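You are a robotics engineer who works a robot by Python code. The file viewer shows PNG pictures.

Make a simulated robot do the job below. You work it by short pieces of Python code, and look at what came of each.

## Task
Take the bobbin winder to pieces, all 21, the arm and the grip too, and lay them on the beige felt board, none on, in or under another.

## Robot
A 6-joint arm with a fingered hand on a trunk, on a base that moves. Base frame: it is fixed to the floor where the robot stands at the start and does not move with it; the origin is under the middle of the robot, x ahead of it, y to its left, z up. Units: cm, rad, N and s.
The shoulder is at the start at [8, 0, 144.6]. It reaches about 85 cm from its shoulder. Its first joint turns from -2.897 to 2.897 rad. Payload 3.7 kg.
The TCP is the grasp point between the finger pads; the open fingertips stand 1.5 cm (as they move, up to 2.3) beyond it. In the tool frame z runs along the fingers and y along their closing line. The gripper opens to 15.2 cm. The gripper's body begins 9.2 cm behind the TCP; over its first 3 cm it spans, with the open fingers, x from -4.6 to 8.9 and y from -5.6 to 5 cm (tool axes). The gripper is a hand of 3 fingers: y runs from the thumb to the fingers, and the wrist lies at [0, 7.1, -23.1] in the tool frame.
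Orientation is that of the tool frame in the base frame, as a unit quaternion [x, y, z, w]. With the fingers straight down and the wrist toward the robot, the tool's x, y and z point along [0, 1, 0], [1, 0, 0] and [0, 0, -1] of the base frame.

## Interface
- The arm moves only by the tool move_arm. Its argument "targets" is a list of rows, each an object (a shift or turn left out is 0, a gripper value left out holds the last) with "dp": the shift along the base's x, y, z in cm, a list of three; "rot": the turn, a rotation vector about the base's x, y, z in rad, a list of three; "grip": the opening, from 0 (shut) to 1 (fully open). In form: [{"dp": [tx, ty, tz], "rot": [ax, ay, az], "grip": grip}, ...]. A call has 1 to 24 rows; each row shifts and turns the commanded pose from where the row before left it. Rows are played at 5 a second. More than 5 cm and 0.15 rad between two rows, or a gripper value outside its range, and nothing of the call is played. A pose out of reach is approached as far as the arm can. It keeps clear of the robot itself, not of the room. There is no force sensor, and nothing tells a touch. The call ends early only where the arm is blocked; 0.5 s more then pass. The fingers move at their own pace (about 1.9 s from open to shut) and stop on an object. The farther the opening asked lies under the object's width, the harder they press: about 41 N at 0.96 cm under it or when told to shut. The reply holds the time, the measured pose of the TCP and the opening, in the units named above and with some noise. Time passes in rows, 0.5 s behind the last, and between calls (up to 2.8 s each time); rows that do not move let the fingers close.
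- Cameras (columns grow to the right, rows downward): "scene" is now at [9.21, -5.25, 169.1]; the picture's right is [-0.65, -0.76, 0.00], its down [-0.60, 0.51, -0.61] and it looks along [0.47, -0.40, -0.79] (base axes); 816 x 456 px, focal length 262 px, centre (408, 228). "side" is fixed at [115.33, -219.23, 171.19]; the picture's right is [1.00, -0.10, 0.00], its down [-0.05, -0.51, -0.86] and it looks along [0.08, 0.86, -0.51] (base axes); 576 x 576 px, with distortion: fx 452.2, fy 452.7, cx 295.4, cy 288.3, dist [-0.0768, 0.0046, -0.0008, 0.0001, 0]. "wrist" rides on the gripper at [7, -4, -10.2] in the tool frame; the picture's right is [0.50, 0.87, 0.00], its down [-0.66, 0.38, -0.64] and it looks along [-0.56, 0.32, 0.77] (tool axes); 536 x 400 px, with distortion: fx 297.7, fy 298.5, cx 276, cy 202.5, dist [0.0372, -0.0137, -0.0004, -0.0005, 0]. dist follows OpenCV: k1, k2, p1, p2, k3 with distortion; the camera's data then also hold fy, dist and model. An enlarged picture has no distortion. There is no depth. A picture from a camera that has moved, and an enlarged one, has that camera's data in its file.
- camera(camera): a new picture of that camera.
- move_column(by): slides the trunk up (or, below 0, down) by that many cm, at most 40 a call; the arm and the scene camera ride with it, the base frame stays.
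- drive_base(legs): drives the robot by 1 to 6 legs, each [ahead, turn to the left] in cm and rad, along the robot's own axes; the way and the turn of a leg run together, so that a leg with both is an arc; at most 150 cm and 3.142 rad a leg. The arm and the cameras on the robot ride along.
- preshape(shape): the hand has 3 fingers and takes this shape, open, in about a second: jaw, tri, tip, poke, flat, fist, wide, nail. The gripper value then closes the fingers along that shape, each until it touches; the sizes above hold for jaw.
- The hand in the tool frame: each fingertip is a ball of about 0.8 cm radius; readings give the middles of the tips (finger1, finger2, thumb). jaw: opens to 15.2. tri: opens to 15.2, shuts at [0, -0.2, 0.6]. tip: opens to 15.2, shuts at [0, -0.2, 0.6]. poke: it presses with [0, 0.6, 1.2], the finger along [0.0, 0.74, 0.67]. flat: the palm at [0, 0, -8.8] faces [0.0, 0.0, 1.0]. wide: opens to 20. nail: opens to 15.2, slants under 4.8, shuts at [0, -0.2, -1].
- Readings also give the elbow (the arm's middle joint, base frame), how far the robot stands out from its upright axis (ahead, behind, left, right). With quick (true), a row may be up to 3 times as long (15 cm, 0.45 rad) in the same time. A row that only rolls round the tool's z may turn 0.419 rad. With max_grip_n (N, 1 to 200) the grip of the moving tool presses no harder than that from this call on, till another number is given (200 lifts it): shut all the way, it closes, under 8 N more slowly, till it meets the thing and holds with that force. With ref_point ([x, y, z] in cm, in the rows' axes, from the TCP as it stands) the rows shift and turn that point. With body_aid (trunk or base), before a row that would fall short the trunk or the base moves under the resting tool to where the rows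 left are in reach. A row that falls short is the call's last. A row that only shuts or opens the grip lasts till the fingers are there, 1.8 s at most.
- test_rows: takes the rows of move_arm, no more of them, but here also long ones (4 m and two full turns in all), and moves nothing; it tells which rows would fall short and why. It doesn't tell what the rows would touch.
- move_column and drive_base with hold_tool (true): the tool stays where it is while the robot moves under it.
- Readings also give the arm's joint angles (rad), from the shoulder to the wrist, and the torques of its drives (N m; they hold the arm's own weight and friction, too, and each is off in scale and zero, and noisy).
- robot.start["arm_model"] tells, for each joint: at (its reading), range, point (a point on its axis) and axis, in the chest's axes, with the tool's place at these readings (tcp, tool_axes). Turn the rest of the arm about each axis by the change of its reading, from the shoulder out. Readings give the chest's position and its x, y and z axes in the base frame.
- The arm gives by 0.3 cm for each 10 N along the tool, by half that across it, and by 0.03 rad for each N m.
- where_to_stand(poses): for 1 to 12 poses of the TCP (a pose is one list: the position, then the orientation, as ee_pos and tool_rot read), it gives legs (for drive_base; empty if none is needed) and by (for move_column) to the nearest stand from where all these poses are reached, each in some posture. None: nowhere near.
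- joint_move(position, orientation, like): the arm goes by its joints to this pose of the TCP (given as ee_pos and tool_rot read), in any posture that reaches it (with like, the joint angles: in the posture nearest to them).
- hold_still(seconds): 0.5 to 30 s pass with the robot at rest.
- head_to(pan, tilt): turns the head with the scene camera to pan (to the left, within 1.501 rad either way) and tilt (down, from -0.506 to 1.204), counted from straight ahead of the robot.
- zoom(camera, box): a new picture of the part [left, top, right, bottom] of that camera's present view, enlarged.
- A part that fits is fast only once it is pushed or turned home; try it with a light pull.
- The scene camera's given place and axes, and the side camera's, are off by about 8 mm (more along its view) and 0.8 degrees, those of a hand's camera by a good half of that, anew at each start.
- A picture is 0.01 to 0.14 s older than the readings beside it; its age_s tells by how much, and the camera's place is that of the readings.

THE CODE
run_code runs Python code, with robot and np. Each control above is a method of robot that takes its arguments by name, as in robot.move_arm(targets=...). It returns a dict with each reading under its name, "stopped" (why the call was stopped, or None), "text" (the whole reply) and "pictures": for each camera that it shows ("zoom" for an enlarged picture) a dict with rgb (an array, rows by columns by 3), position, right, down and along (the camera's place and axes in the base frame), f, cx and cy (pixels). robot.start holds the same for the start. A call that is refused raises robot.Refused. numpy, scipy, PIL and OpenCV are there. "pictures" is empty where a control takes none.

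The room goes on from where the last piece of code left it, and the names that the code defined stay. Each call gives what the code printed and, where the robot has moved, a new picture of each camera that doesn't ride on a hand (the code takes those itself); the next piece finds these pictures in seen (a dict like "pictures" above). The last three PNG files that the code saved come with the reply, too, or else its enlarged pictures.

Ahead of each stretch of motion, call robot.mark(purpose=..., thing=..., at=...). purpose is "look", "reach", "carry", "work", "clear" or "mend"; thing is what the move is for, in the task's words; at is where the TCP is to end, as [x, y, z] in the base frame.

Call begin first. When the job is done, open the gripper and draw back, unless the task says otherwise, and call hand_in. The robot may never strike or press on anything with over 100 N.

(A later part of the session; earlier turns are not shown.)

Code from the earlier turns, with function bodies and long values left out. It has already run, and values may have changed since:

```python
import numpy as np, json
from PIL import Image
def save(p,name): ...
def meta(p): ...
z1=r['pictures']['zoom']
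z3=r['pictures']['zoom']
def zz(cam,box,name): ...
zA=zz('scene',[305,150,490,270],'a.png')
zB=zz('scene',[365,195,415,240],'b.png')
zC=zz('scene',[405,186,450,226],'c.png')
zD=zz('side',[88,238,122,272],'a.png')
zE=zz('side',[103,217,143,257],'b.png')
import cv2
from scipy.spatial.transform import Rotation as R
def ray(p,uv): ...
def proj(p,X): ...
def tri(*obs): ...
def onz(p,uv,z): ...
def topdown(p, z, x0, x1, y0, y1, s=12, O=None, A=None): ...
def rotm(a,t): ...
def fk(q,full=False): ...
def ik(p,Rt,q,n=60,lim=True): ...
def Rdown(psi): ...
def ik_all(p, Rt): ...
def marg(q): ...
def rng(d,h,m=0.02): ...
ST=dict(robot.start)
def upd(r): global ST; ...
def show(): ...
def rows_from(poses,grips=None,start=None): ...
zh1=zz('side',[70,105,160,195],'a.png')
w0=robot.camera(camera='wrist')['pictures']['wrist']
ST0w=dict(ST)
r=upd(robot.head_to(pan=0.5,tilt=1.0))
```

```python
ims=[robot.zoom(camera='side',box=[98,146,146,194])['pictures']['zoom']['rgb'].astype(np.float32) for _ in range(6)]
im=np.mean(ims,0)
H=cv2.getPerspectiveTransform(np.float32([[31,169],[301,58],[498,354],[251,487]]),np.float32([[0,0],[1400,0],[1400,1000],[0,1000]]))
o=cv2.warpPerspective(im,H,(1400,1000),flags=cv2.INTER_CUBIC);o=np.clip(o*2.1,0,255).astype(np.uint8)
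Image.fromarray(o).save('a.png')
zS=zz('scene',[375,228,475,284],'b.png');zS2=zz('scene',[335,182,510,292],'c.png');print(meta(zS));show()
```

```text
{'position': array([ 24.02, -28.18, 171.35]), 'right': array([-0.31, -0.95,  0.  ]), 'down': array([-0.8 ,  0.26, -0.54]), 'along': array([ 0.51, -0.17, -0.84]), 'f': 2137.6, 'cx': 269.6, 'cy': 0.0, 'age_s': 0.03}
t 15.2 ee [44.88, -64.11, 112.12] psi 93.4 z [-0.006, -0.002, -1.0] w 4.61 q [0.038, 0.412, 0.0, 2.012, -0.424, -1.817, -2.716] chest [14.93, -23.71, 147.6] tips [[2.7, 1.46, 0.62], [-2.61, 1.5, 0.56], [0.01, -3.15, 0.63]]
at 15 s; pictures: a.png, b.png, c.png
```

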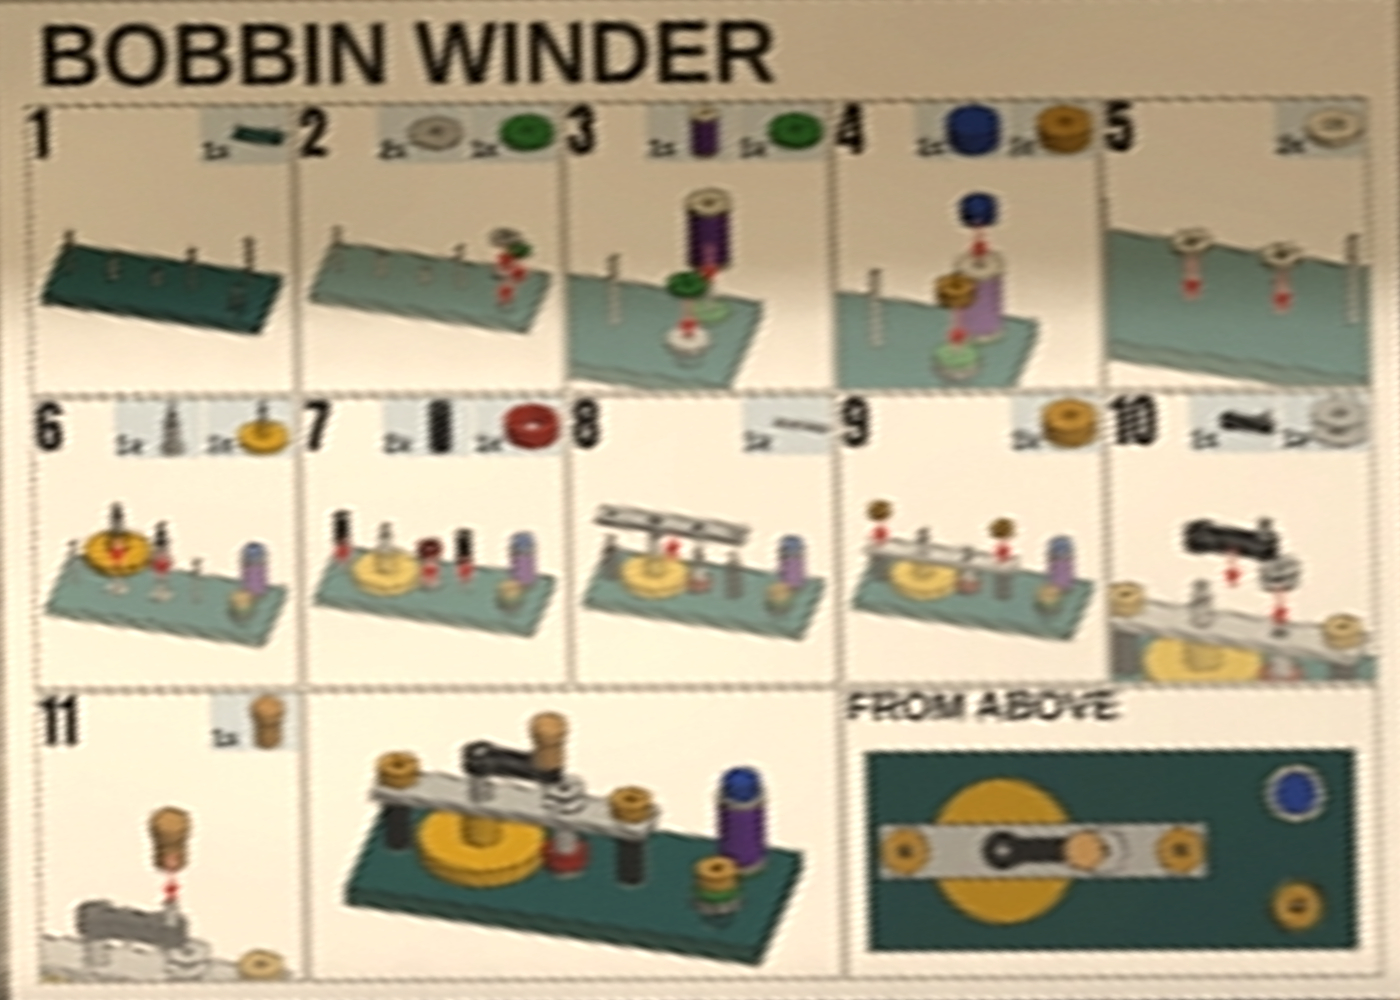

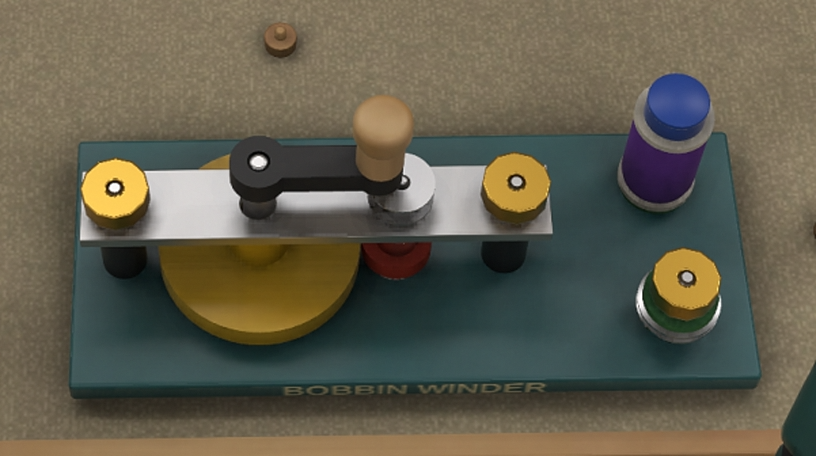

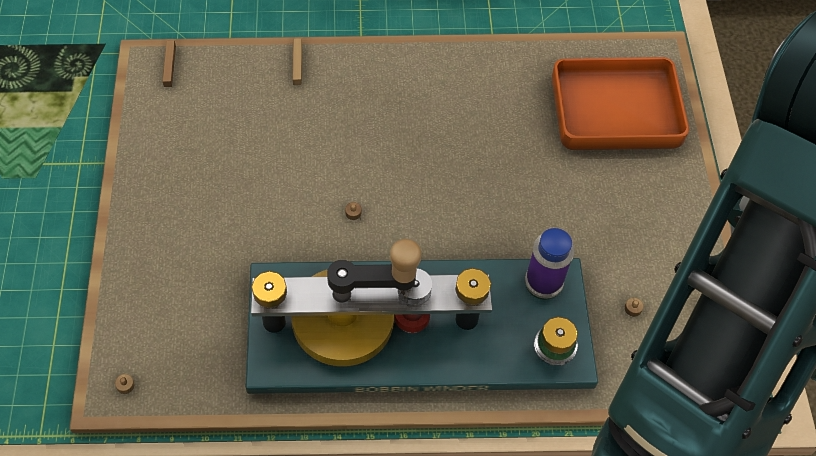

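```python
sL=zz('scene',[380,232,432,272],'a.png');sR=zz('scene',[425,232,477,277],'b.png')
for i in range(4):
    r=robot.camera(camera='wrist');print({k:r.get(k) for k in('t','ee_pos','tool_rot')},r['pictures']['wrist']['position'])
print(r['text'])
w1=r['pictures']['wrist'];save(w1,'c.png')
for n,s,o in [('nutL',(115,187),(zE,(411,108))),('shaft',(258,161),(zE,(305,119))),('nutR',(517,182),(zE,(137,305))),('tens',(687,278),(zD,(177,201))),('cap',(678,98),(zD,(369,130))),('spin',(403,182),(zE,(219,240)))]:
    print(n,tri((zS,s),o))
```

```text
{'t': None, 'ee_pos': None, 'tool_rot': None} [ 38.26 -68.71 122.38]
{'t': None, 'ee_pos': None, 'tool_rot': None} [ 38.26 -68.71 122.38]
{'t': None, 'ee_pos': None, 'tool_rot': None} [ 38.26 -68.71 122.38]
{'t': None, 'ee_pos': None, 'tool_rot': None} [ 38.26 -68.71 122.38]
taken
nutL (array([ 62.93, -34.36,  97.58]), array([0.22, 0.22]))
shaft (array([ 61.32, -39.69,  99.48]), array([0.22, 0.22]))
nutR (array([ 58.34, -49.2 ,  97.78]), array([0.35, 0.35]))
tens (array([ 53.39, -54.47,  95.74]), array([0.43, 0.43]))
cap (array([ 59.51, -56.41,  98.46]), array([0.32, 0.32]))
spin (array([ 59.65, -44.97,  97.89]), array([0.34, 0.34]))
at 15 s; pictures: a.png, b.png, c.png
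```

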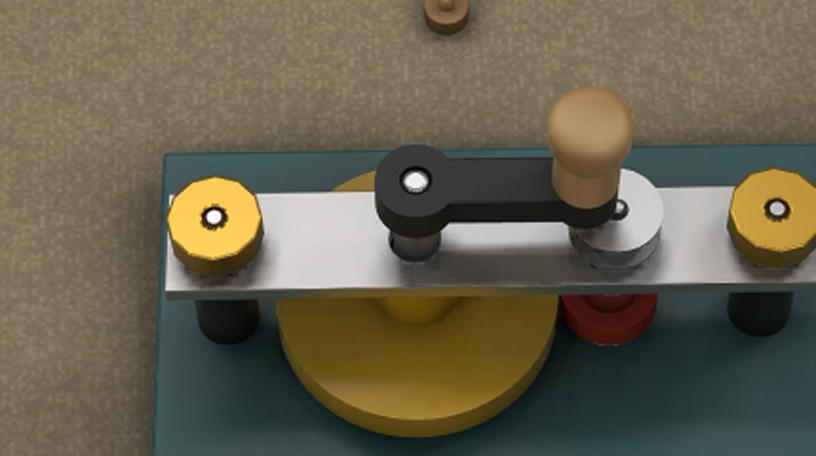

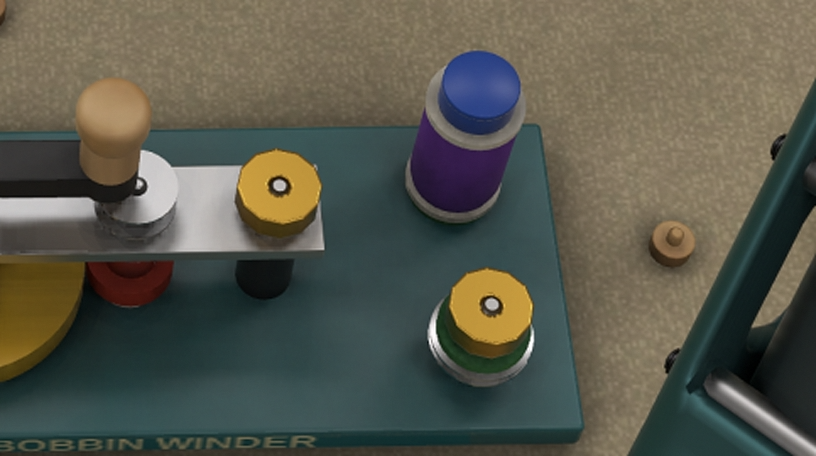

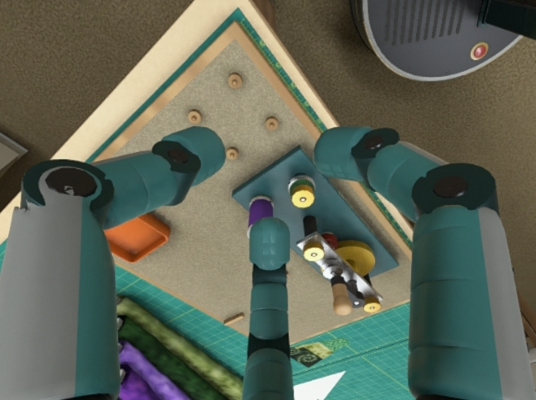

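```python
wa=zz('wrist',[265,160,415,320],'a.png');wb=zz('wrist',[170,55,320,175],'b.png');wc=zz('wrist',[130,110,420,290],'c.png');print(meta(wa))
```

```text
{'position': array([ 38.26, -68.71, 122.38]), 'right': array([-0.55,  0.84,  0.  ]), 'down': array([0.64, 0.42, 0.64]), 'along': array([ 0.53,  0.35, -0.77]), 'f': 741.1, 'cx': 109.7, 'cy': 105.3, 'age_s': 0.043}
at 15 s; pictures: a.png, b.png, c.png
```

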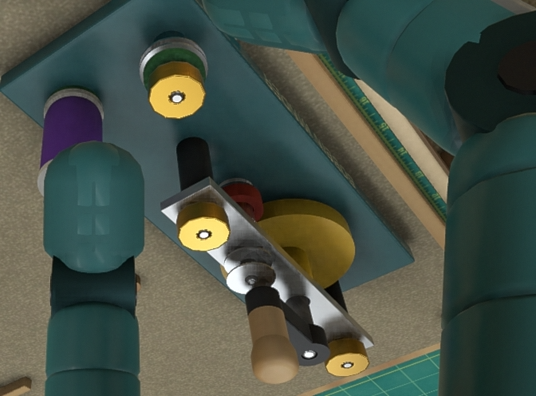

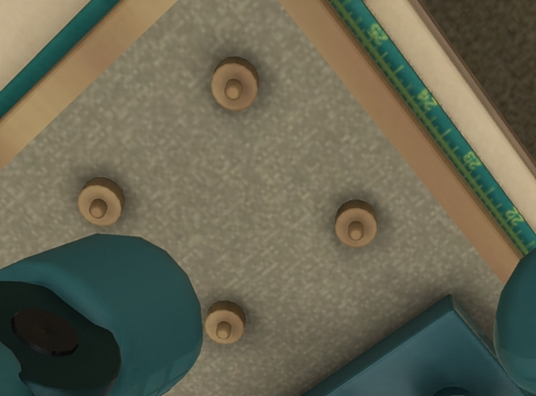

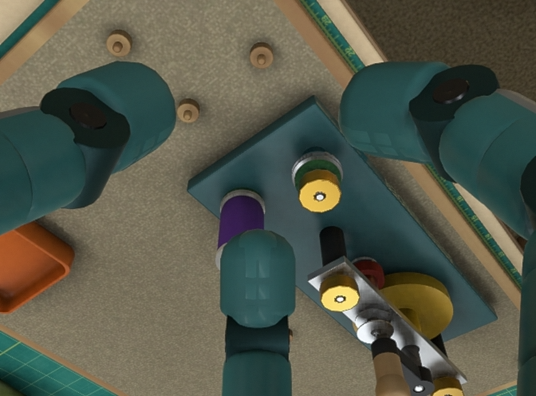

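```python
def toolcam(p,st):
    Rm=R.from_quat(st['tool_rot']).as_matrix();q=dict(p)
    q['position']=Rm.T@(p['position']-np.array(st['ee_pos']))
    for k in('right','down','along'):q[k]=Rm.T@p[k]
    return q
t0=toolcam(w0,ST0w);print(meta(t0))
print(proj(t0,np.array(ST0w['fingertips'])))
def onplane(p,uv,n,c):
    o,d=ray(p,uv);return o+d*(c-n@o)/(n@d)
for uv in[(68,180),(177,155)]:print(onplane(t0,uv,np.array([1.,0,0]),0.9))
n1=np.array([0.5,-0.866,0]);e1=np.array([0.866,0.5,0])
for uv in[(447,187),(372,144)]:X=onplane(t0,uv,n1,0.9);print(X@e1,X[2])
tc=toolcam(wc,ST);print(proj(tc,np.array(ST['fingertips'])))
TH=-0.2997;O=np.array([61.4,-39.7,0]);A=rotm(np.array([0,0,1.]),TH)
def toB(p):return (np.array(p)-O)@A
def toW(p):return O+np.array(p,float)@A.T
for n,s,z in [('nutL',(115,187),97.7),('shaft',(258,161),99.5),('nutR',(517,182),97.7),('tens',(687,278),95.7),('cap',(678,98),98.4),('spin',(403,182),97.9),('grip',(383,122),102.3),('c1',(80,143),91.6),('c2',(724,133),91.6),('c3',(759,374),91.6),('c4',(70,384),91.6),('peg',(281,32),91.2)]:print(n,toB(onz(zS,s,z)))
for n,s,z in [('nutL',(347,365),97.7),('shaft',(309,354),99.5),('nutR',(204,234),97.7),('tens',(177,98),95.7),('grip',(274,362),102.3)]:print('w',n,toB(onz(wa,s,z)))
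for n,s in dict(fl=(128,47),fr=(677,40),nl=(85,415),tray1=(562,148),tray2=(686,146),peg2=(124,385),peg3=(634,309),bar1=(168,85),bar2=(297,84)).items():print(n,toB(onz(zS2,s,90.3)))
```

```text
{'position': array([  7.01,  -4.11, -10.4 ]), 'right': array([ 0.5 ,  0.87, -0.  ]), 'down': array([-0.66,  0.38, -0.64]), 'along': array([-0.56,  0.32,  0.76]), 'f': 297.7, 'cx': 276.0, 'cy': 202.5, 'fy': 298.5, 'dist': array([ 0.04, -0.01, -0.  , -0.  ,  0.  ]), 'model': 'radial', 'age_s': 0.047}
[[337.95 153.45]
 [276.76 231.92]
 [212.73 152.62]]
[ 0.9  -6.26 -4.58]
[ 0.9  -4.35 -1.84]
5.468968024588197 -4.32811275889716
4.341200849792807 -1.1009531663683667
[[394.15 113.11]
 [276.38 258.68]
 [157.11 114.13]]
nutL [-0.37  5.4  97.7 ]
shaft [-0.28 -0.16 99.5 ]
nutR [ -0.38 -10.2   97.7 ]
tens [ -3.62 -16.75  95.7 ]
cap [  2.89 -16.73  98.4 ]
spin [-0.42 -5.76 97.9 ]
grip [ -0.22  -4.8  102.3 ]
c1 [ 4.97  7.39 91.6 ]
c2 [  5.05 -20.05  91.6 ]
c3 [ -5.92 -20.02  91.6 ]
c4 [-5.95  7.42 91.6 ]
peg [10.64 -1.26 91.2 ]
w nutL [ 1.46  6.57 97.7 ]
w shaft [ 1.46  1.2  99.5 ]
w nutR [ 1.21 -9.06 97.7 ]
w tens [ -2.13 -15.72  95.7 ]
w grip [  1.32  -3.65 102.3 ]
fl [29.73 20.23 90.3 ]
fr [ 29.83 -33.01  90.3 ]
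nl [-7.62 20.06 90.3 ]
tray1 [ 17.23 -20.29  90.3 ]
tray2 [ 17.29 -31.59  90.3 ]
peg2 [-5.17 17.25 90.3 ]
peg3 [  0.93 -24.29  90.3 ]
bar1 [25.01 16.02 90.3 ]
bar2 [24.95  3.84 90.3 ]
at 15 s; pictures: none, as the robot has not moved
```

```python
def RB(psi):return A@Rdown(np.radians(psi))
def cur():
    Rm=A.T@R.from_quat(ST['tool_rot']).as_matrix()
    return np.r_[toB(ST['ee_pos']),np.degrees(np.arctan2(Rm[1,1],Rm[0,1]))%360]
def tilt():
    return np.degrees((A.T@R.from_quat(ST['tool_rot']).as_matrix())[:2,2])
def sh():
    print('t',ST['t'],'cur',cur(),'err',cur()-CMD,'tilt',tilt(),'w',ST['width'],'trunk',ST['chest position'][2],'tips',ST['fingertips'],'tq',ST['joint torques'])
CMD=cur();GW=4.56
def chestT():
    c=np.array(ST['chest position']);M=np.array(ST['chest axes']).T;return c,M
def feas(P,trunk=None):
    c,M=chestT()
    if trunk:c=np.r_[c[:2],trunk]
    S=[q for q in ik_all(M.T@(toW(P[:3])-c),M.T@RB(P[3]))[:2] if q[5]<0 and q[6]<0]
    return max([marg(q) for q in S]) if S else -9
def ease(n):
    s=np.arange(1,n+1)/n;return 0.5*s+0.5*(0.5-0.5*np.cos(np.pi*s))
def lin(P0,P1,step=2.5,da=6.0):
    P0=np.array(P0,float);P1=np.array(P1,float)
    n=int(max(1,np.ceil(np.linalg.norm((P1-P0)[:3])/step-1e-6),np.ceil(abs(P1[3]-P0[3])/da-1e-6)))
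    return [P0+(P1-P0)*(i+1)/n for i in range(n)]
def bez(P0,P1,h0,h1,step=3.0,da=7.5):
    # flowing arc: leaves P0 upward, comes down on P1
    P0=np.array(P0,float);P1=np.array(P1,float)
    s=np.linspace(0,1,400)[:,None];C1=P0+[0,0,h0,0];C2=P1+[0,0,h1,0]
    B=(1-s)**3*P0+3*s*(1-s)**2*C1+3*s*s*(1-s)*C2+s**3*P1
    d=np.diff(B,axis=0);c=np.r_[0,np.cumsum(np.maximum(np.linalg.norm(d[:,:3],axis=1)/step,abs(d[:,3])/da))]
    n=int(max(1,np.ceil(c[-1])));t=np.arange(1,n+1)/n*c[-1]
    return list(np.stack([np.interp(t,c,B[:,k]) for k in range(4)],1))
def play(path,w=None,force=None,wrow=0,check=True):
    # w: opening in cm (one value, from row wrow on, or a list per row)
    global CMD,GW
    if check:
        m=min(feas(P) for P in path)
        if m<0.0: raise RuntimeError('out of reach %.3f %s'%(m,[P for P in path if feas(P)<0][:2]))
    rows=[];P0=CMD
    for i,P in enumerate(path):
        row=dict(dp=[float(v) for v in A@(P-P0)[:3]],rot=[0.,0.,float(np.radians(P[3]-P0[3]))]);P0=P
        wi=w[i] if isinstance(w,(list,tuple)) else (w if i>=wrow else None)
        if wi is not None:row['grip']=float(np.clip(wi/15.2,0,1));GW=wi
        rows.append(row)
    for k in range(0,len(rows),24):
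        kw={} if force is None else dict(max_grip_n=force)
        r=upd(robot.move_arm(targets=rows[k:k+24],**kw));CMD=np.array(path[min(k+24,len(rows))-1],float)
        if r.get('stopped'):print(r['text']);sh();raise RuntimeError('stopped')
    return r
def mark(p,t,P):robot.mark(purpose=p,thing=t,at=[round(float(v),1) for v in toW(np.array(P)[:3])])
PIC={}
def wz(name,box=None,cam='wrist',f=None):
    p=(robot.camera(camera=cam)['pictures'][cam] if box is None else robot.zoom(camera=cam,box=[int(round(v)) for v in box])['pictures']['zoom'])
    p=dict(p);p['st']=dict(ST);p['cam']=cam;PIC[name]=p;save(p,(f or name)+'.png');return p
for n,p in dict(wa=wa,wb=wb,wc=wc).items():p['st']=dict(ST);p['cam']='wrist';PIC[n]=p
print(CMD,meta(toolcam(wc,ST))['position'])
P1=np.array([-3.5,-14,110.5,135]);mark('reach','grip',[0,-4.6,101.5])
play(lin(CMD,P1,3.0));sh()
wz('w2');wz('w2z',[150,110,420,310])
```

```text
[ -8.58 -28.2  112.12 110.61] [  6.95  -4.21 -10.21]
t 17.0 cur [ -3.44 -14.15 110.4  135.05] err [ 0.06 -0.15 -0.1   0.05] tilt [-0.45 -0.14] w 4.61 trunk 147.6 tips [[2.7, 1.46, 0.62], [-2.61, 1.5, 0.56], [0.01, -3.15, 0.63]] tq [0.69, 9.79, -0.61, 3.79, -0.18, 0.42, -0.14]
at 17 s; pictures: scene, side, w2.png, w2z.png
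```

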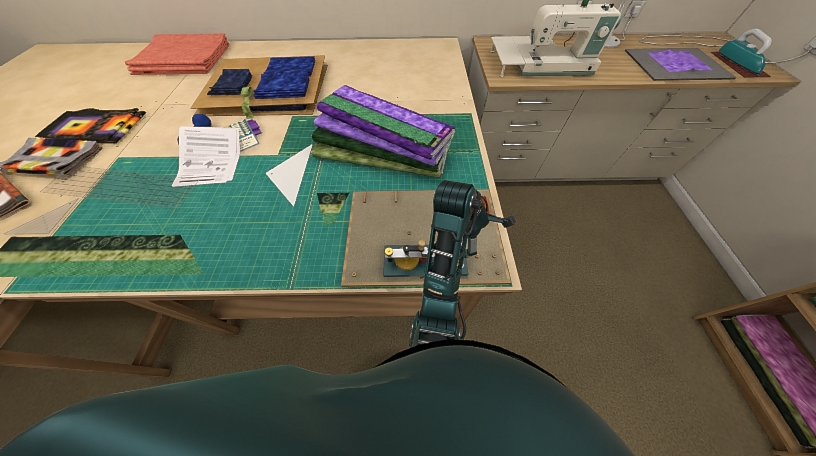

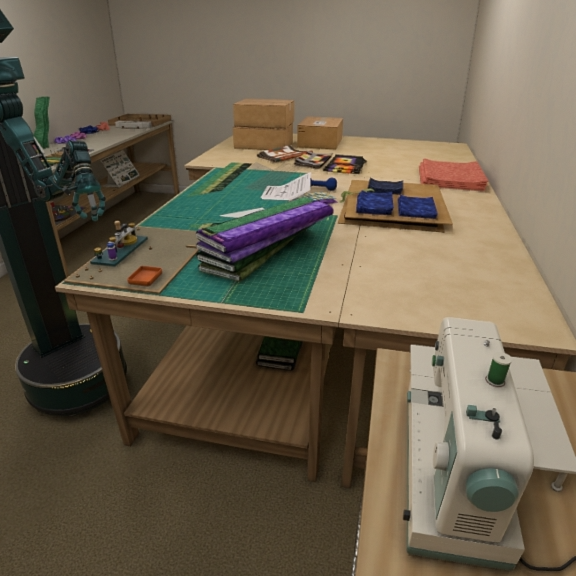

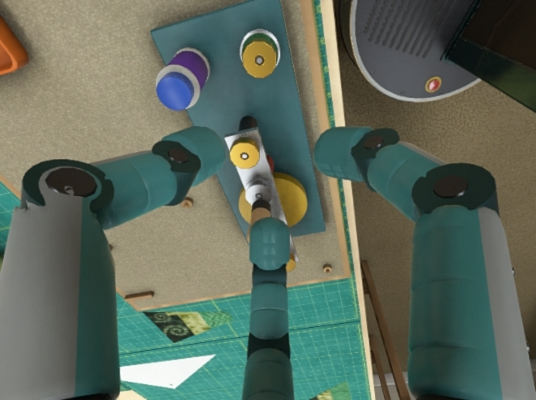

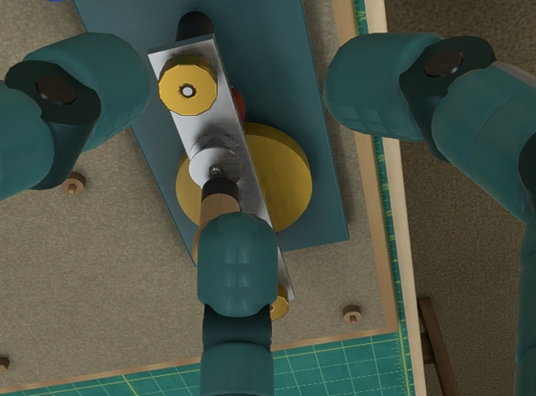

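```python
wz('w2a',[140,10,300,130]);wz('w2b',[170,125,350,285])
print(toolcam(PIC['w2a'],ST)['position'])
s3=wz('s3',[335,205,510,292],'scene')
```

```text
[  6.98  -3.95 -10.35]
at 17 s; pictures: w2a.png, w2b.png, s3.png
```

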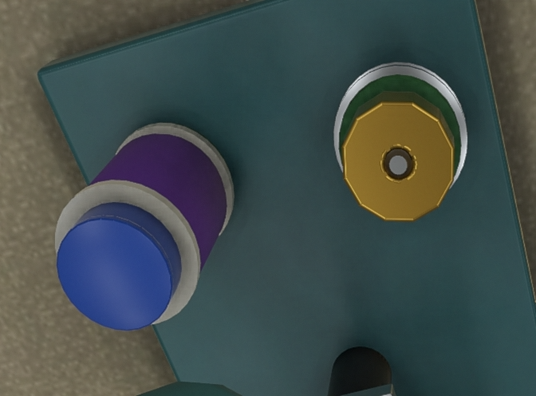

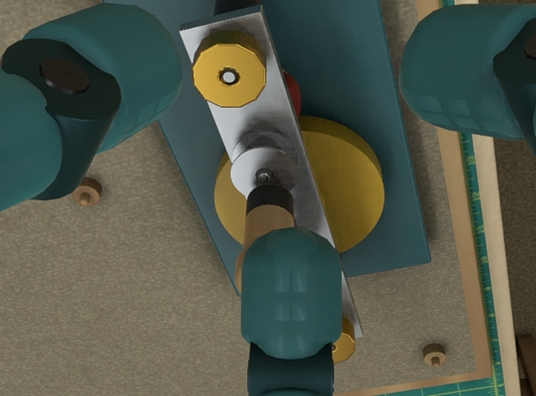

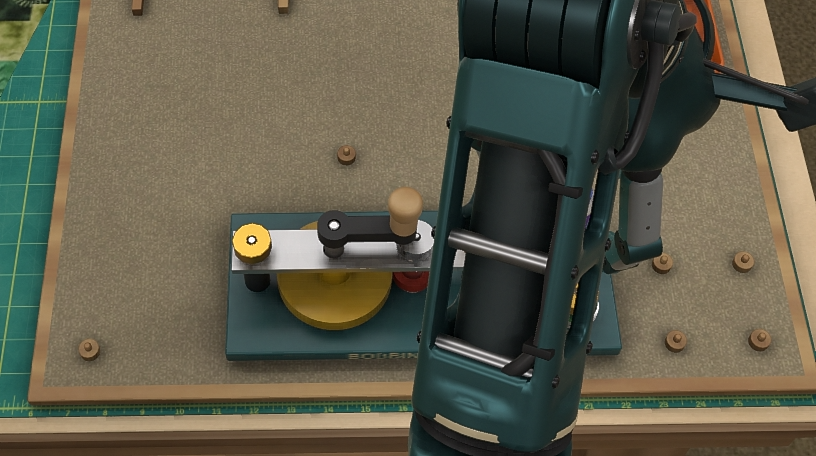

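```python
P2=np.array([0,-4.6,106.5,165]);print(feas(P2))
play(lin(CMD,P2,2.5));sh()
wz('w3');wz('w3a',[130,20,400,220]);wz('w3b',[200,80,340,200])
print(toolcam(PIC['w3a'],ST)['position'])
```

```text
0.05401019353932712
t 18.5 cur [  0.01  -4.62 106.24 165.07] err [ 0.01 -0.02 -0.26  0.07] tilt [-0.24 -0.25] w 4.61 trunk 147.6 tips [[2.7, 1.46, 0.62], [-2.61, 1.5, 0.56], [0.01, -3.15, 0.63]] tq [0.71, 10.37, -0.61, 4.1, -0.07, 0.6, -0.17]
[  6.93  -4.14 -10.46]
at 19 s; pictures: scene, side, w3.png, w3a.png, w3b.png
```

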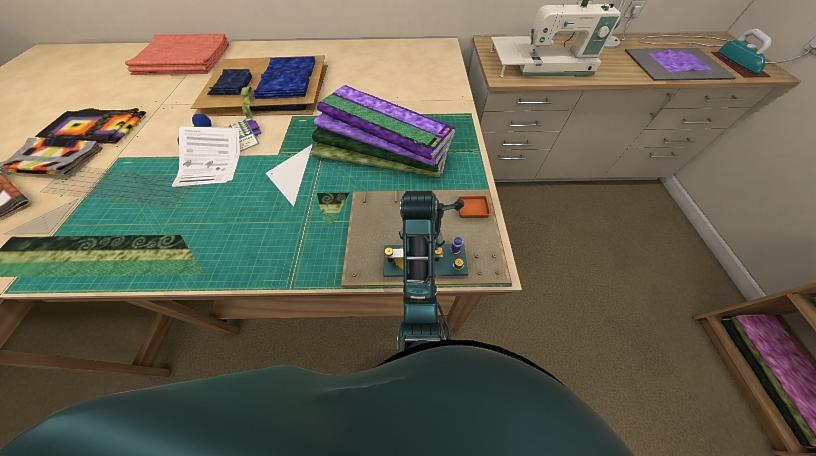

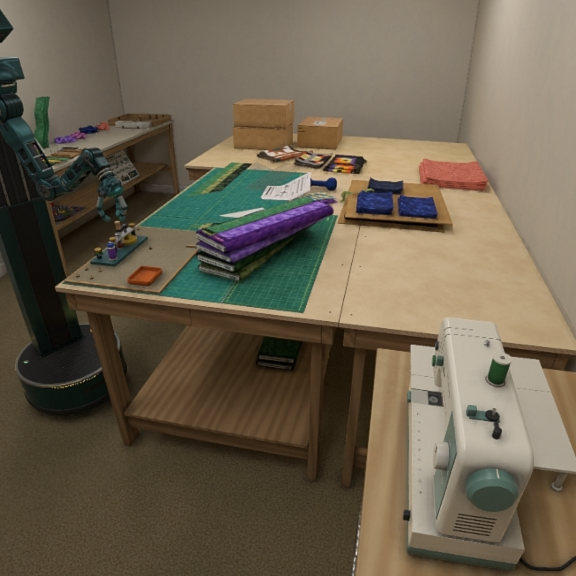

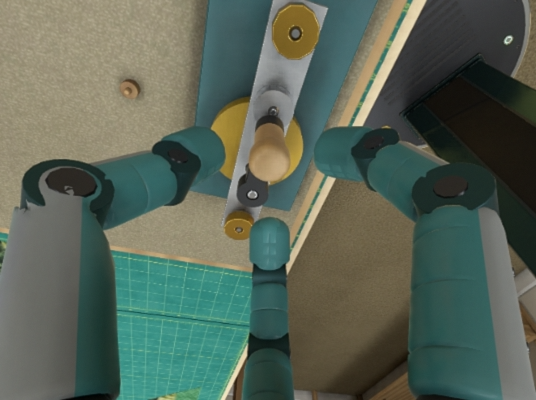

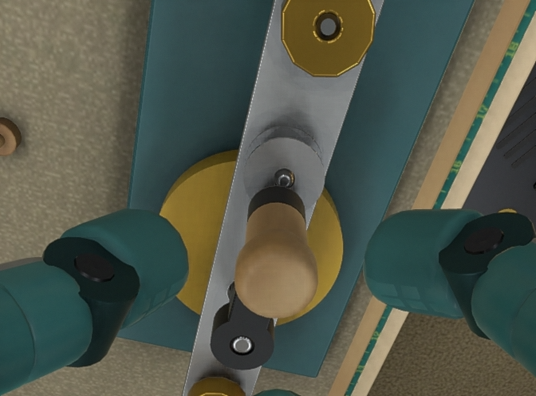

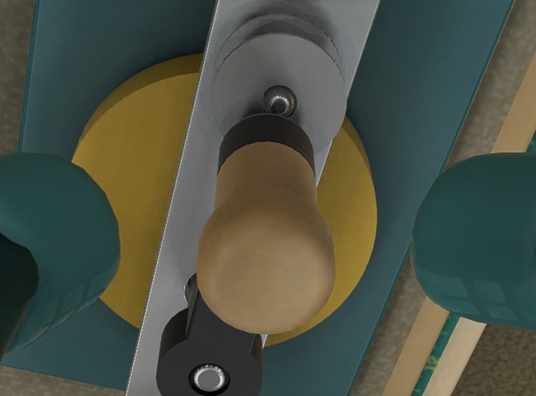

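```python
from scipy.optimize import least_squares
for n,p,c in [('zA',zA,'scene'),('zB',zB,'scene'),('zC',zC,'scene'),('z1',z1,'scene'),('zS',zS,'scene'),('zS2',zS2,'scene'),('sL',sL,'scene'),('sR',sR,'scene'),('zD',zD,'side'),('zE',zE,'side'),('z3',z3,'side')]:
    p['cam']=c;PIC[n]=p
OBS=[]
def ob(pic,**k):
    for n,uv in k.items():OBS.append((pic,n,np.array(uv,float)))
ob('wa',tens=(177,98),nutR=(204,234),shaft=(309,354),nutL=(347,365))
ob('wb',p6=(233,90),p4=(97,209),p5=(355,231),p3=(223,330))
ob('w2a',tens=(398,164));ob('w2b',nutR=(229,76),spin=(264,177),p1=(85,200),p2=(435,361))
ob('w3a',nutR=(328,26));ob('w3b',spin=(279,103),shaft=(209,378));ob('w3',nutL=(238,229),p1=(127.5,92))
ob('zB',nutL=(233,231),shaft=(379,147),nutR=(640,101),p1=(321,92));ob('zC',tens=(463,268),p3=(586,203),p4=(732,155),p5=(669,323))
ob('sL',nutL=(213,217),shaft=(415,181),spin=(618,209),nutR=(777,208));ob('sR',tens=(491,305),p3=(676,234));ob('zS',p1=(281,33))
ob('s3',p2=(87,345),p5=(678,337),p6=(762,335),p4=(746,257))
ob('zE',nutR=(137,305),nutL=(411,108),shaft=(305,119),p2=(503,157));ob('zD',tens=(177,201),p3=(211,490));ob('z3',p1=(464,272),p5=(97,387),p6=(45,426),p4=(126,435))
CAL={'wrist':np.zeros(6),'scene':np.zeros(6),'side':np.zeros(6)}
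NP=np.array([7,-4,-10.2]);NR=np.stack([t0['right'],t0['down'],t0['along']],1)
al=np.array([-7,4,9.6]);al/=np.linalg.norm(al);rt=np.array([4,7,0.]);rt/=np.linalg.norm(rt);NR0=np.stack([rt,np.cross(al,rt),al],1)
for n in('wa','w2a','w3a'):
    t=toolcam(PIC[n],PIC[n]['st']);print(np.round(np.stack([t['right'],t['down'],t['along']]),4).tolist())
USE='cam'
def cc(p,cal=None,d=None):
    # corrected camera, in the board frame
    e=(cal or CAL)[p['cam']];M=np.stack([p['right'],p['down'],p['along']],1);pos=np.array(p['position'],float)
    if p['cam']=='wrist' and USE=='ee':
        Rm=R.from_quat(p['st']['tool_rot']).as_matrix();pos=np.array(p['st']['ee_pos'])+Rm@NP
    q=dict(p);q['position']=toB(pos+M@e[:3]);M=A.T@M@R.from_rotvec(e[3:]).as_matrix()
    if d is not None:q['position']=q['position']+d[:3];M=R.from_rotvec(d[3:]).as_matrix()@M
    q['right'],q['down'],q['along']=M.T;return q
def key(p):return (p['cam'],tuple(np.round(p['position'],2)))
def ba(sp=0.05,sr=0.002,verbose=True):
    global CAL,PTS,DP
    names=sorted({n for _,n,_ in OBS});keys=sorted({key(PIC[p]) for p,_,_ in OBS if PIC[p]['cam']!='side'})
    X0=np.array([tri(*[(cc(PIC[p]),uv) for p,m,uv in OBS if m==n])[0] for n in names])
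    def un(x):return dict(wrist=x[:6],scene=x[6:12],side=x[12:18]),dict(zip(keys,x[18:18+6*len(keys)].reshape(-1,6))),dict(zip(names,x[18+6*len(keys):].reshape(-1,3)))
    def res(x):
        cal,dp,P=un(x);r=[];cache={}
        for p,n,uv in OBS:
            if p not in cache:cache[p]=cc(PIC[p],cal,dp.get(key(PIC[p])))
            r+=list((proj(cache[p],P[n])[0]-uv)/1.0)
        r+=list(cal['wrist']/np.r_[[.3]*3,[.006]*3])+list(cal['scene']/np.r_[[.6]*3,[.01]*3])+list(cal['side']/np.r_[[.6]*3,[.01]*3])
        for k in keys:r+=list(dp[k]/np.r_[[sp]*3,[sr]*3])
        # finger tips in the wrist picture wc
        e=cal['wrist'];M=NR@R.from_rotvec(e[3:]).as_matrix();q=dict(wc);q['position']=NP+NR@e[:3];q['right'],q['down'],q['along']=M.T
        T=np.array([[2.7,1.46,.62],[-2.61,1.5,.56],[0.01,-3.15,.63]]);uv=proj(q,T);rad=0.8*q['f']/np.linalg.norm(T-q['position'],axis=1)
        r+=[(uv[0,0]-rad[0]-340)/3,(uv[2,0]+rad[2]-175)/3,(uv[1,0]-258)/2,(uv[1,1]-rad[1]-230)/4]
        return np.array(r)
    s=least_squares(res,np.r_[np.zeros(18+6*len(keys)),X0.ravel()],x_scale='jac')
    CAL,DP,PTS=un(s.x)
    if verbose:
        print('cost',2*s.cost,'rms',np.sqrt(np.mean(s.fun[:2*len(OBS)]**2)),'tips',s.fun[-4:])
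        for k,v in CAL.items():print(k,v[:3],np.degrees(v[3:]))
        for k,v in DP.items():print(k[0],v[:3],np.degrees(v[3:]))
        print({k:v.round(2).tolist() for k,v in PTS.items()})
for USE in('ee','cam'):print(USE);ba()
```

```text
[[0.4986, 0.8668, 0.0], [-0.6626, 0.3813, -0.6447], [-0.5589, 0.3214, 0.7644]]
[[0.5006, 0.8657, 0.0016], [-0.6615, 0.3838, -0.6443], [-0.5582, 0.3215, 0.7648]]
[[0.5, 0.866, 0.0013], [-0.6633, 0.384, -0.6424], [-0.5568, 0.3204, 0.7664]]
ee
cost 35.21563219907543 rms 0.4721485633100118 tips [-0.06 -0.66  0.39 -0.12]
wrist [ 0.08 -0.03 -0.17] [-0.05  0.6  -0.42]
scene [-0.15 -0.29  1.04] [ 0.29 -0.12  0.1 ]
side [-0.28 -0.16 -0.6 ] [0.16 0.1  0.05]
scene [-0.  0.  0.] [-0.01  0.03  0.03]
scene [0. 0. 0.] [ 0.02 -0.03 -0.04]
scene [ 0.01 -0.   -0.01] [ 0.01 -0.    0.01]
wrist [ 0.01 -0.01 -0.02] [-0.09 -0.03  0.08]
wrist [-0.02  0.03 -0.  ] [0.09 0.08 0.03]
wrist [ 0.01 -0.02  0.02] [-0.01  0.01 -0.03]
{'nutL': [0.11, 5.64, 98.58], 'nutR': [0.06, -9.66, 98.68], 'p1': [11.11, -0.89, 91.98], 'p2': [-4.37, 17.26, 91.86], 'p3': [1.48, -23.45, 92.17], 'p4': [1.48, -29.27, 92.17], 'p5': [-4.51, -23.46, 92.12], 'p6': [-4.52, -29.23, 92.17], 'shaft': [0.09, 0.15, 100.46], 'spin': [0.06, -5.31, 98.86], 'tens': [-3.07, -16.08, 96.62]}
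cam
cost 36.81780271059831 rms 0.4558975367034991 tips [-0.06 -0.85  0.13 -0.19]
wrist [ 0.05 -0.07 -0.14] [-0.23  0.75 -0.45]
scene [-0.11 -0.38  0.77] [ 0.3  -0.22  0.09]
side [-0.16  0.04 -0.86] [ 0.3   0.14 -0.06]
scene [-0.01  0.   -0.  ] [-0.    0.05  0.02]
scene [0.   0.   0.01] [ 0.02 -0.04 -0.03]
scene [ 0.01 -0.   -0.01] [ 0.01 -0.02  0.01]
wrist [-0.01  0.03  0.  ] [ 0.04 -0.01  0.15]
wrist [ 0.03 -0.   -0.  ] [ 0.03 -0.02 -0.03]
wrist [-0.02 -0.03 -0.  ] [-0.05  0.05 -0.01]
{'nutL': [0.16, 5.77, 98.71], 'nutR': [0.13, -9.58, 98.78], 'p1': [11.19, -0.76, 92.09], 'p2': [-4.33, 17.42, 91.99], 'p3': [1.57, -23.4, 92.22], 'p4': [1.58, -29.22, 92.22], 'p5': [-4.41, -23.41, 92.16], 'p6': [-4.42, -29.2, 92.21], 'shaft': [0.15, 0.25, 100.59], 'spin': [0.13, -5.22, 98.96], 'tens': [-2.99, -16.02, 96.69]}
at 19 s; pictures: none, as the robot has not moved
```

```python
NP=np.array([6.928,-4,-10.2]);al=np.array([-np.sin(np.radians(40))*.866,np.sin(np.radians(40))*.5,np.cos(np.radians(40))]);rt=np.array([.5,.866,0]);NR=np.stack([rt,np.cross(al,rt),al],1)
ba(verbose=False)
def tipsB(st=None):
    st=st or ST
    return toB(np.array(st['ee_pos'])+np.array(st['fingertips'])@R.from_quat(st['tool_rot']).as_matrix().T)
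def circ(c,r,n=48):
    t=np.linspace(0,2*np.pi,n+1);return np.array(c)+r*np.stack([np.cos(t),np.sin(t),0*t],1)
def over(name,circles=(),balls=(),pts=(),f='o',sc=2,gain=1.0):
    p=PIC[name];q=cc(p);im=cv2.resize(np.clip(p['rgb']*gain,0,255).astype(np.uint8),None,fx=sc,fy=sc,interpolation=cv2.INTER_CUBIC)
    T=lambda uv:np.round(((uv+0.5)*sc-0.5)*16).astype(np.int32)
    for c,r in circles:cv2.polylines(im,[T(proj(q,circ(c,r)))],False,(255,0,255),1,cv2.LINE_AA,4)
    for c in balls:
        v=c-q['position'];d=np.linalg.norm(v);v/=d;e1=np.cross(v,[0,0,1.]);e1/=np.linalg.norm(e1);e2=np.cross(v,e1);t=np.linspace(0,6.284,40)[:,None]
        cv2.polylines(im,[T(proj(q,c+0.8*(np.cos(t)*e1+np.sin(t)*e2)))],False,(255,255,0),1,cv2.LINE_AA,4)
    for c in pts:cv2.circle(im,tuple(int(v) for v in T(proj(q,c)[0])),40,(255,0,0),1,cv2.LINE_AA,4)
    Image.fromarray(im).save(f+'.png')
wz('d1',[95,195,145,245],'side');over('d1',balls=tipsB(),pts=list(PTS.values()),f='a',gain=1.5)
wz('w3c',[130,110,420,290]);over('w3c',balls=tipsB(),pts=list(PTS.values()),f='b')
```

```text
at 19 s; pictures: a.png, w3c.png, b.png
```

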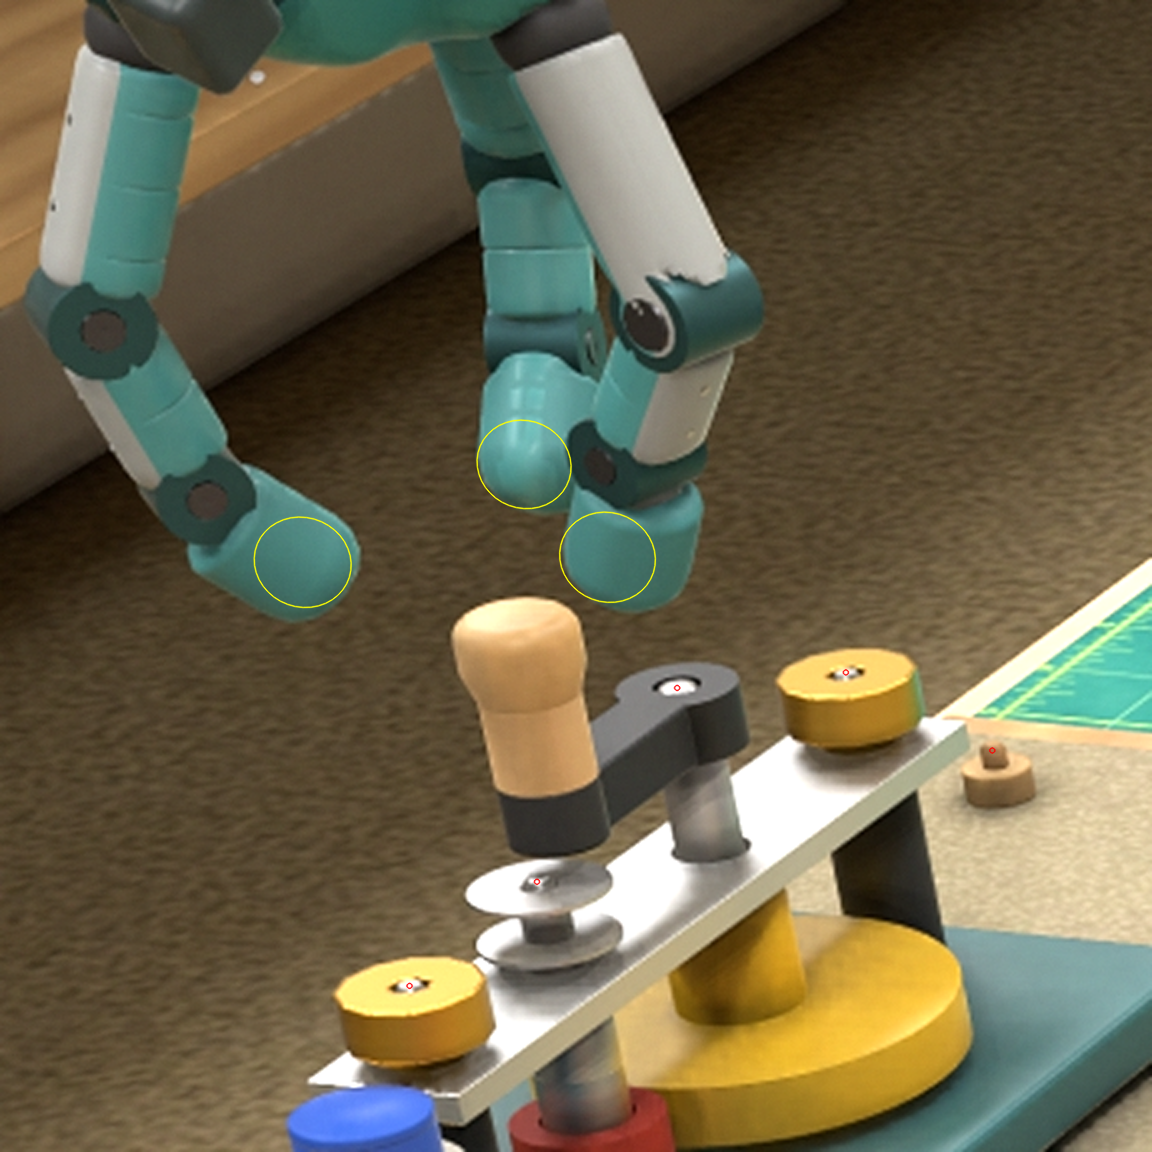

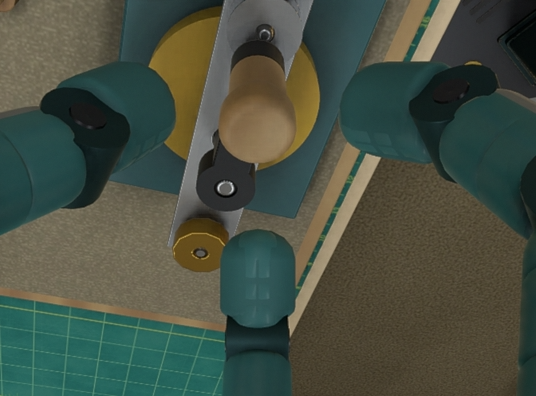

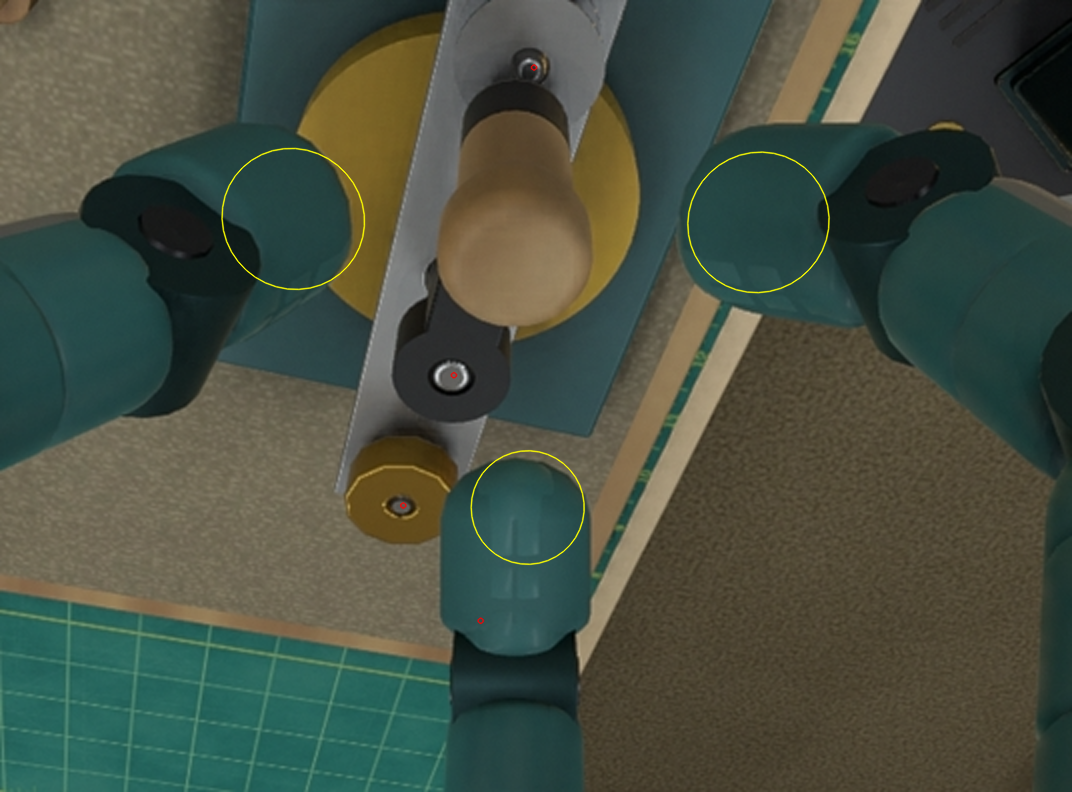

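```python
def rdist(pic,uv,ab):
    o,d=ray(cc(PIC[pic]),uv);n=np.array([-d[1],d[0]]);n/=np.linalg.norm(n);s=(np.array(ab)-o[:2])@d[:2]/(d[:2]@d[:2])
    return float((o[:2]-ab)@n),float(o[2]+s*d[2])
def dia(pic,u1,u2,ab):
    a,z1=rdist(pic,u1,ab);b,z2=rdist(pic,u2,ab);return 'dia %.2f off %.2f z %.2f'%(abs(a-b),(a+b)/2,(z1+z2)/2)
def zcyl(pic,uv,ab,r):
    o,d=ray(cc(PIC[pic]),uv);v=o[:2]-ab;a=d[:2]@d[:2];b=v@d[:2];c=v@v-r*r;s=(-b-np.sqrt(max(0,b*b-a*c)))/a;return round(float(o[2]+s*d[2]),2)
def oz(pic,uv,z):return onz(cc(PIC[pic]),uv,z)
h=lambda u,v:((u+.5)/2-.5,(v+.5)/2-.5)
print({k:v.round(2).tolist() for k,v in PTS.items()})
K=tri((cc(PIC['w3b']),(266,262)),(cc(PIC['d1']),h(519,635)),(cc(PIC['sL']),(590,125)));print('knob',K);kab=K[0][:2]
print('bulb',dia('d1',h(452,640),h(586,650),kab),'waist',dia('d1',h(486,750),h(592,745),kab),[zcyl('d1',h(*u),kab,r) for u,r in[((548,797),.9),((558,853),.9),((532,712),.9),((518,598),0.0)]])
sp=PTS['spin'][:2];print('bobbin',dia('d1',h(465,894),h(613,879),sp),dia('d1',h(475,947),h(623,932),sp),dia('d1',h(521,928),h(573,925),sp))
nr=PTS['nutR'][:2];print('nut',dia('d1',h(334,1000),h(490,990),nr),zcyl('d1',h(412,1015),nr,1.25),zcyl('d1',h(420,1067),nr,1.25))
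shf=PTS['shaft'][:2];print('shaft',dia('d1',h(668,820),h(740,810),shf),'hub',dia('d1',h(670,975),h(803,965),shf),'armhub',dia('d1',h(614,700),h(742,690),shf),zcyl('d1',h(712,762),shf,1.1),zcyl('d1',h(700,710),shf,1.1),'wheel',rdist('d1',h(962,985),shf),rdist('d1',h(972,1025),shf))
print('bridge',tri((cc(PIC['d1']),h(307,1080)),(cc(PIC['sR']),(324,250)),(cc(PIC['w2b']),(262,12))),tri((cc(PIC['d1']),h(966,722)),(cc(PIC['sL']),(170,195))),oz('sL',(166,291),97.45))
for n,o in dict(c2=[('w2a',(39,73)),('sR',(540,126)),('zD',(440,425))],c3=[('wb',(449,296)),('sR',(581,428)),('zD',(64,380))],c4=[('w2b',(430,261)),('zS',(70,384)),('w3a',(320,377))]).items():print(n,tri(*[(cc(PIC[p]),uv) for p,uv in o]))
C=tri((cc(PIC['w2a']),(115,274)),(cc(PIC['sR']),(481,86)),(cc(PIC['zD']),(369,130)));print('cap',C);cab=C[0][:2]
print(dia('zD',(320,140),(418,130),cab),zcyl('zD',(375,183),cab,1.1),'flange',dia('zD',(314,178),(439,163),cab),zcyl('zD',(378,189),cab,1.5),zcyl('zD',(379,200),cab,1.5),'thread',dia('zD',(335,270),(455,255),cab),'foot',dia('zD',(351,350),(476,330),cab),[zcyl('zD',u,cab,1.5) for u in[(416,355),(417,366),(418,376)]])
te=PTS['tens'][:2];print('tnut',dia('zD',(128,207),(231,196),te),[zcyl('zD',u,te,1.25) for u in[(182,224),(186,254)]],'felt',dia('zD',(131,262),(248,245),te),zcyl('zD',(190,283),te,1.4),'disc',dia('zD',(128,276),(260,262),te),[zcyl('zD',u,te,1.55) for u in[(194,293),(195,304)]],'boss',dia('zD',(170,330),(242,320),te),zcyl('zD',(207,346),te,.85))
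print('peg',dia('zD',(187,515),(245,510),PTS['p3'][:2]),zcyl('zD',(218,537),PTS['p3'][:2],.65),zcyl('d1',h(1000,806),PTS['p1'][:2],.65))
```

```text
{'nutL': [0.12, 5.75, 98.71], 'nutR': [0.09, -9.59, 98.78], 'p1': [11.15, -0.78, 92.09], 'p2': [-4.36, 17.39, 92.0], 'p3': [1.53, -23.4, 92.23], 'p4': [1.53, -29.21, 92.23], 'p5': [-4.46, -23.41, 92.17], 'p6': [-4.46, -29.19, 92.22], 'shaft': [0.11, 0.24, 100.59], 'spin': [0.09, -5.23, 98.97], 'tens': [-3.04, -16.02, 96.7]}
knob (array([  0.14,  -4.35, 103.36]), array([0.07, 0.08, 0.04]))
bulb dia 2.21 off -0.02 z 103.24 waist dia 1.80 off 0.02 z 101.24 [100.62, 99.52, 102.28, 104.12]
bobbin dia 2.55 off -0.03 z 98.86 dia 2.56 off -0.01 z 97.81 dia 0.89 off -0.02 z 98.06
nut dia 2.60 off -0.02 z 98.59 98.71 97.71
shaft dia 1.29 off -0.03 z 98.01 hub dia 2.38 off -0.04 z 94.84 armhub dia 2.25 off -0.00 z 100.43 99.43 100.48 wheel (-3.992225093065875, 93.90279066239495) (-4.03379279315928, 93.06089623093357)
bridge (array([ -1.48, -10.95,  97.35]), array([0.05, 0.02, 0.03])) (array([ 1.6 ,  7.11, 97.22]), array([0.05, 0.05])) [-1.54  7.06 97.45]
c2 (array([  5.55, -19.29,  92.45]), array([0.06, 0.11, 0.12]))
c3 (array([ -5.38, -19.39,  92.49]), array([0.34, 0.13, 0.27]))
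c4 (array([-5.4 ,  7.67, 92.61]), array([0.06, 0.07, 0.08]))
cap (array([  3.16, -16.03,  99.31]), array([0.02, 0.04, 0.05]))
dia 2.41 off -0.03 z 99.20 98.29 flange dia 3.09 off -0.01 z 98.17 98.28 97.97 thread dia 3.00 off 0.04 z 95.49 foot dia 3.17 off 0.02 z 93.18 [93.41, 93.09, 92.8]
tnut dia 2.54 off -0.06 z 96.66 [96.54, 95.68] felt dia 2.92 off -0.00 z 95.14 94.9 disc dia 3.27 off -0.02 z 94.68 [94.66, 94.34] boss dia 1.81 off 0.03 z 93.00 92.77
peg dia 1.38 off 0.00 z 91.58 91.19 100.07
at 19 s; pictures: none, as the robot has not moved
```

```python
def tcpcam(p):
    M=np.stack([p['right'],p['down'],p['along']],1);Rm=M@NR.T;Rb=A.T@Rm
    return np.r_[toB(p['position']-Rm@NP),np.degrees(np.arctan2(Rb[1,1],Rb[0,1]))%360]
for n in('wa','w2a','w3b'):print(n,tcpcam(PIC[n]),toB(PIC[n]['st']['ee_pos']))
print('knob by wrist',oz('w3b',(266,262),103.3))
def shut(force):
    global GW
    GW=0;return upd(robot.move_arm(targets=[dict(grip=0.0)],max_grip_n=force))
G=np.array([0.14,-4.35,102.5,165]);mark('reach','grip',G)
play([np.array([0.12,-4.4,105.1,165]),np.array([0.14,-4.35,103.6,165]),G],w=3.6)
shut(15);sh()
wz('g1',[170,90,370,240]);wz('g1s',[100,205,140,245],'side')
```

```text
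wa [ -8.49 -28.39 112.15 110.52] [ -8.58 -28.2  112.12]
w2a [ -3.49 -14.14 110.57 135.09] [ -3.44 -14.15 110.4 ]
w3b [  0.16  -4.66 106.49 165.07] [  0.01  -4.62 106.24]
knob by wrist [  0.14  -4.4  103.3 ]
t 21.2 cur [  0.12  -4.41 102.45 164.91] err [-0.02 -0.06 -0.05 -0.09] tilt [-0.24 -0.25] w 1.54 trunk 147.6 tips [[1.2, 0.62, 0.6], [-1.24, 0.63, 0.59], [-0.12, -1.53, 0.45]] tq [0.39, 9.72, -0.63, 4.55, -0.29, 0.62, -0.2]
at 21 s; pictures: scene, side, g1.png, g1s.png
```

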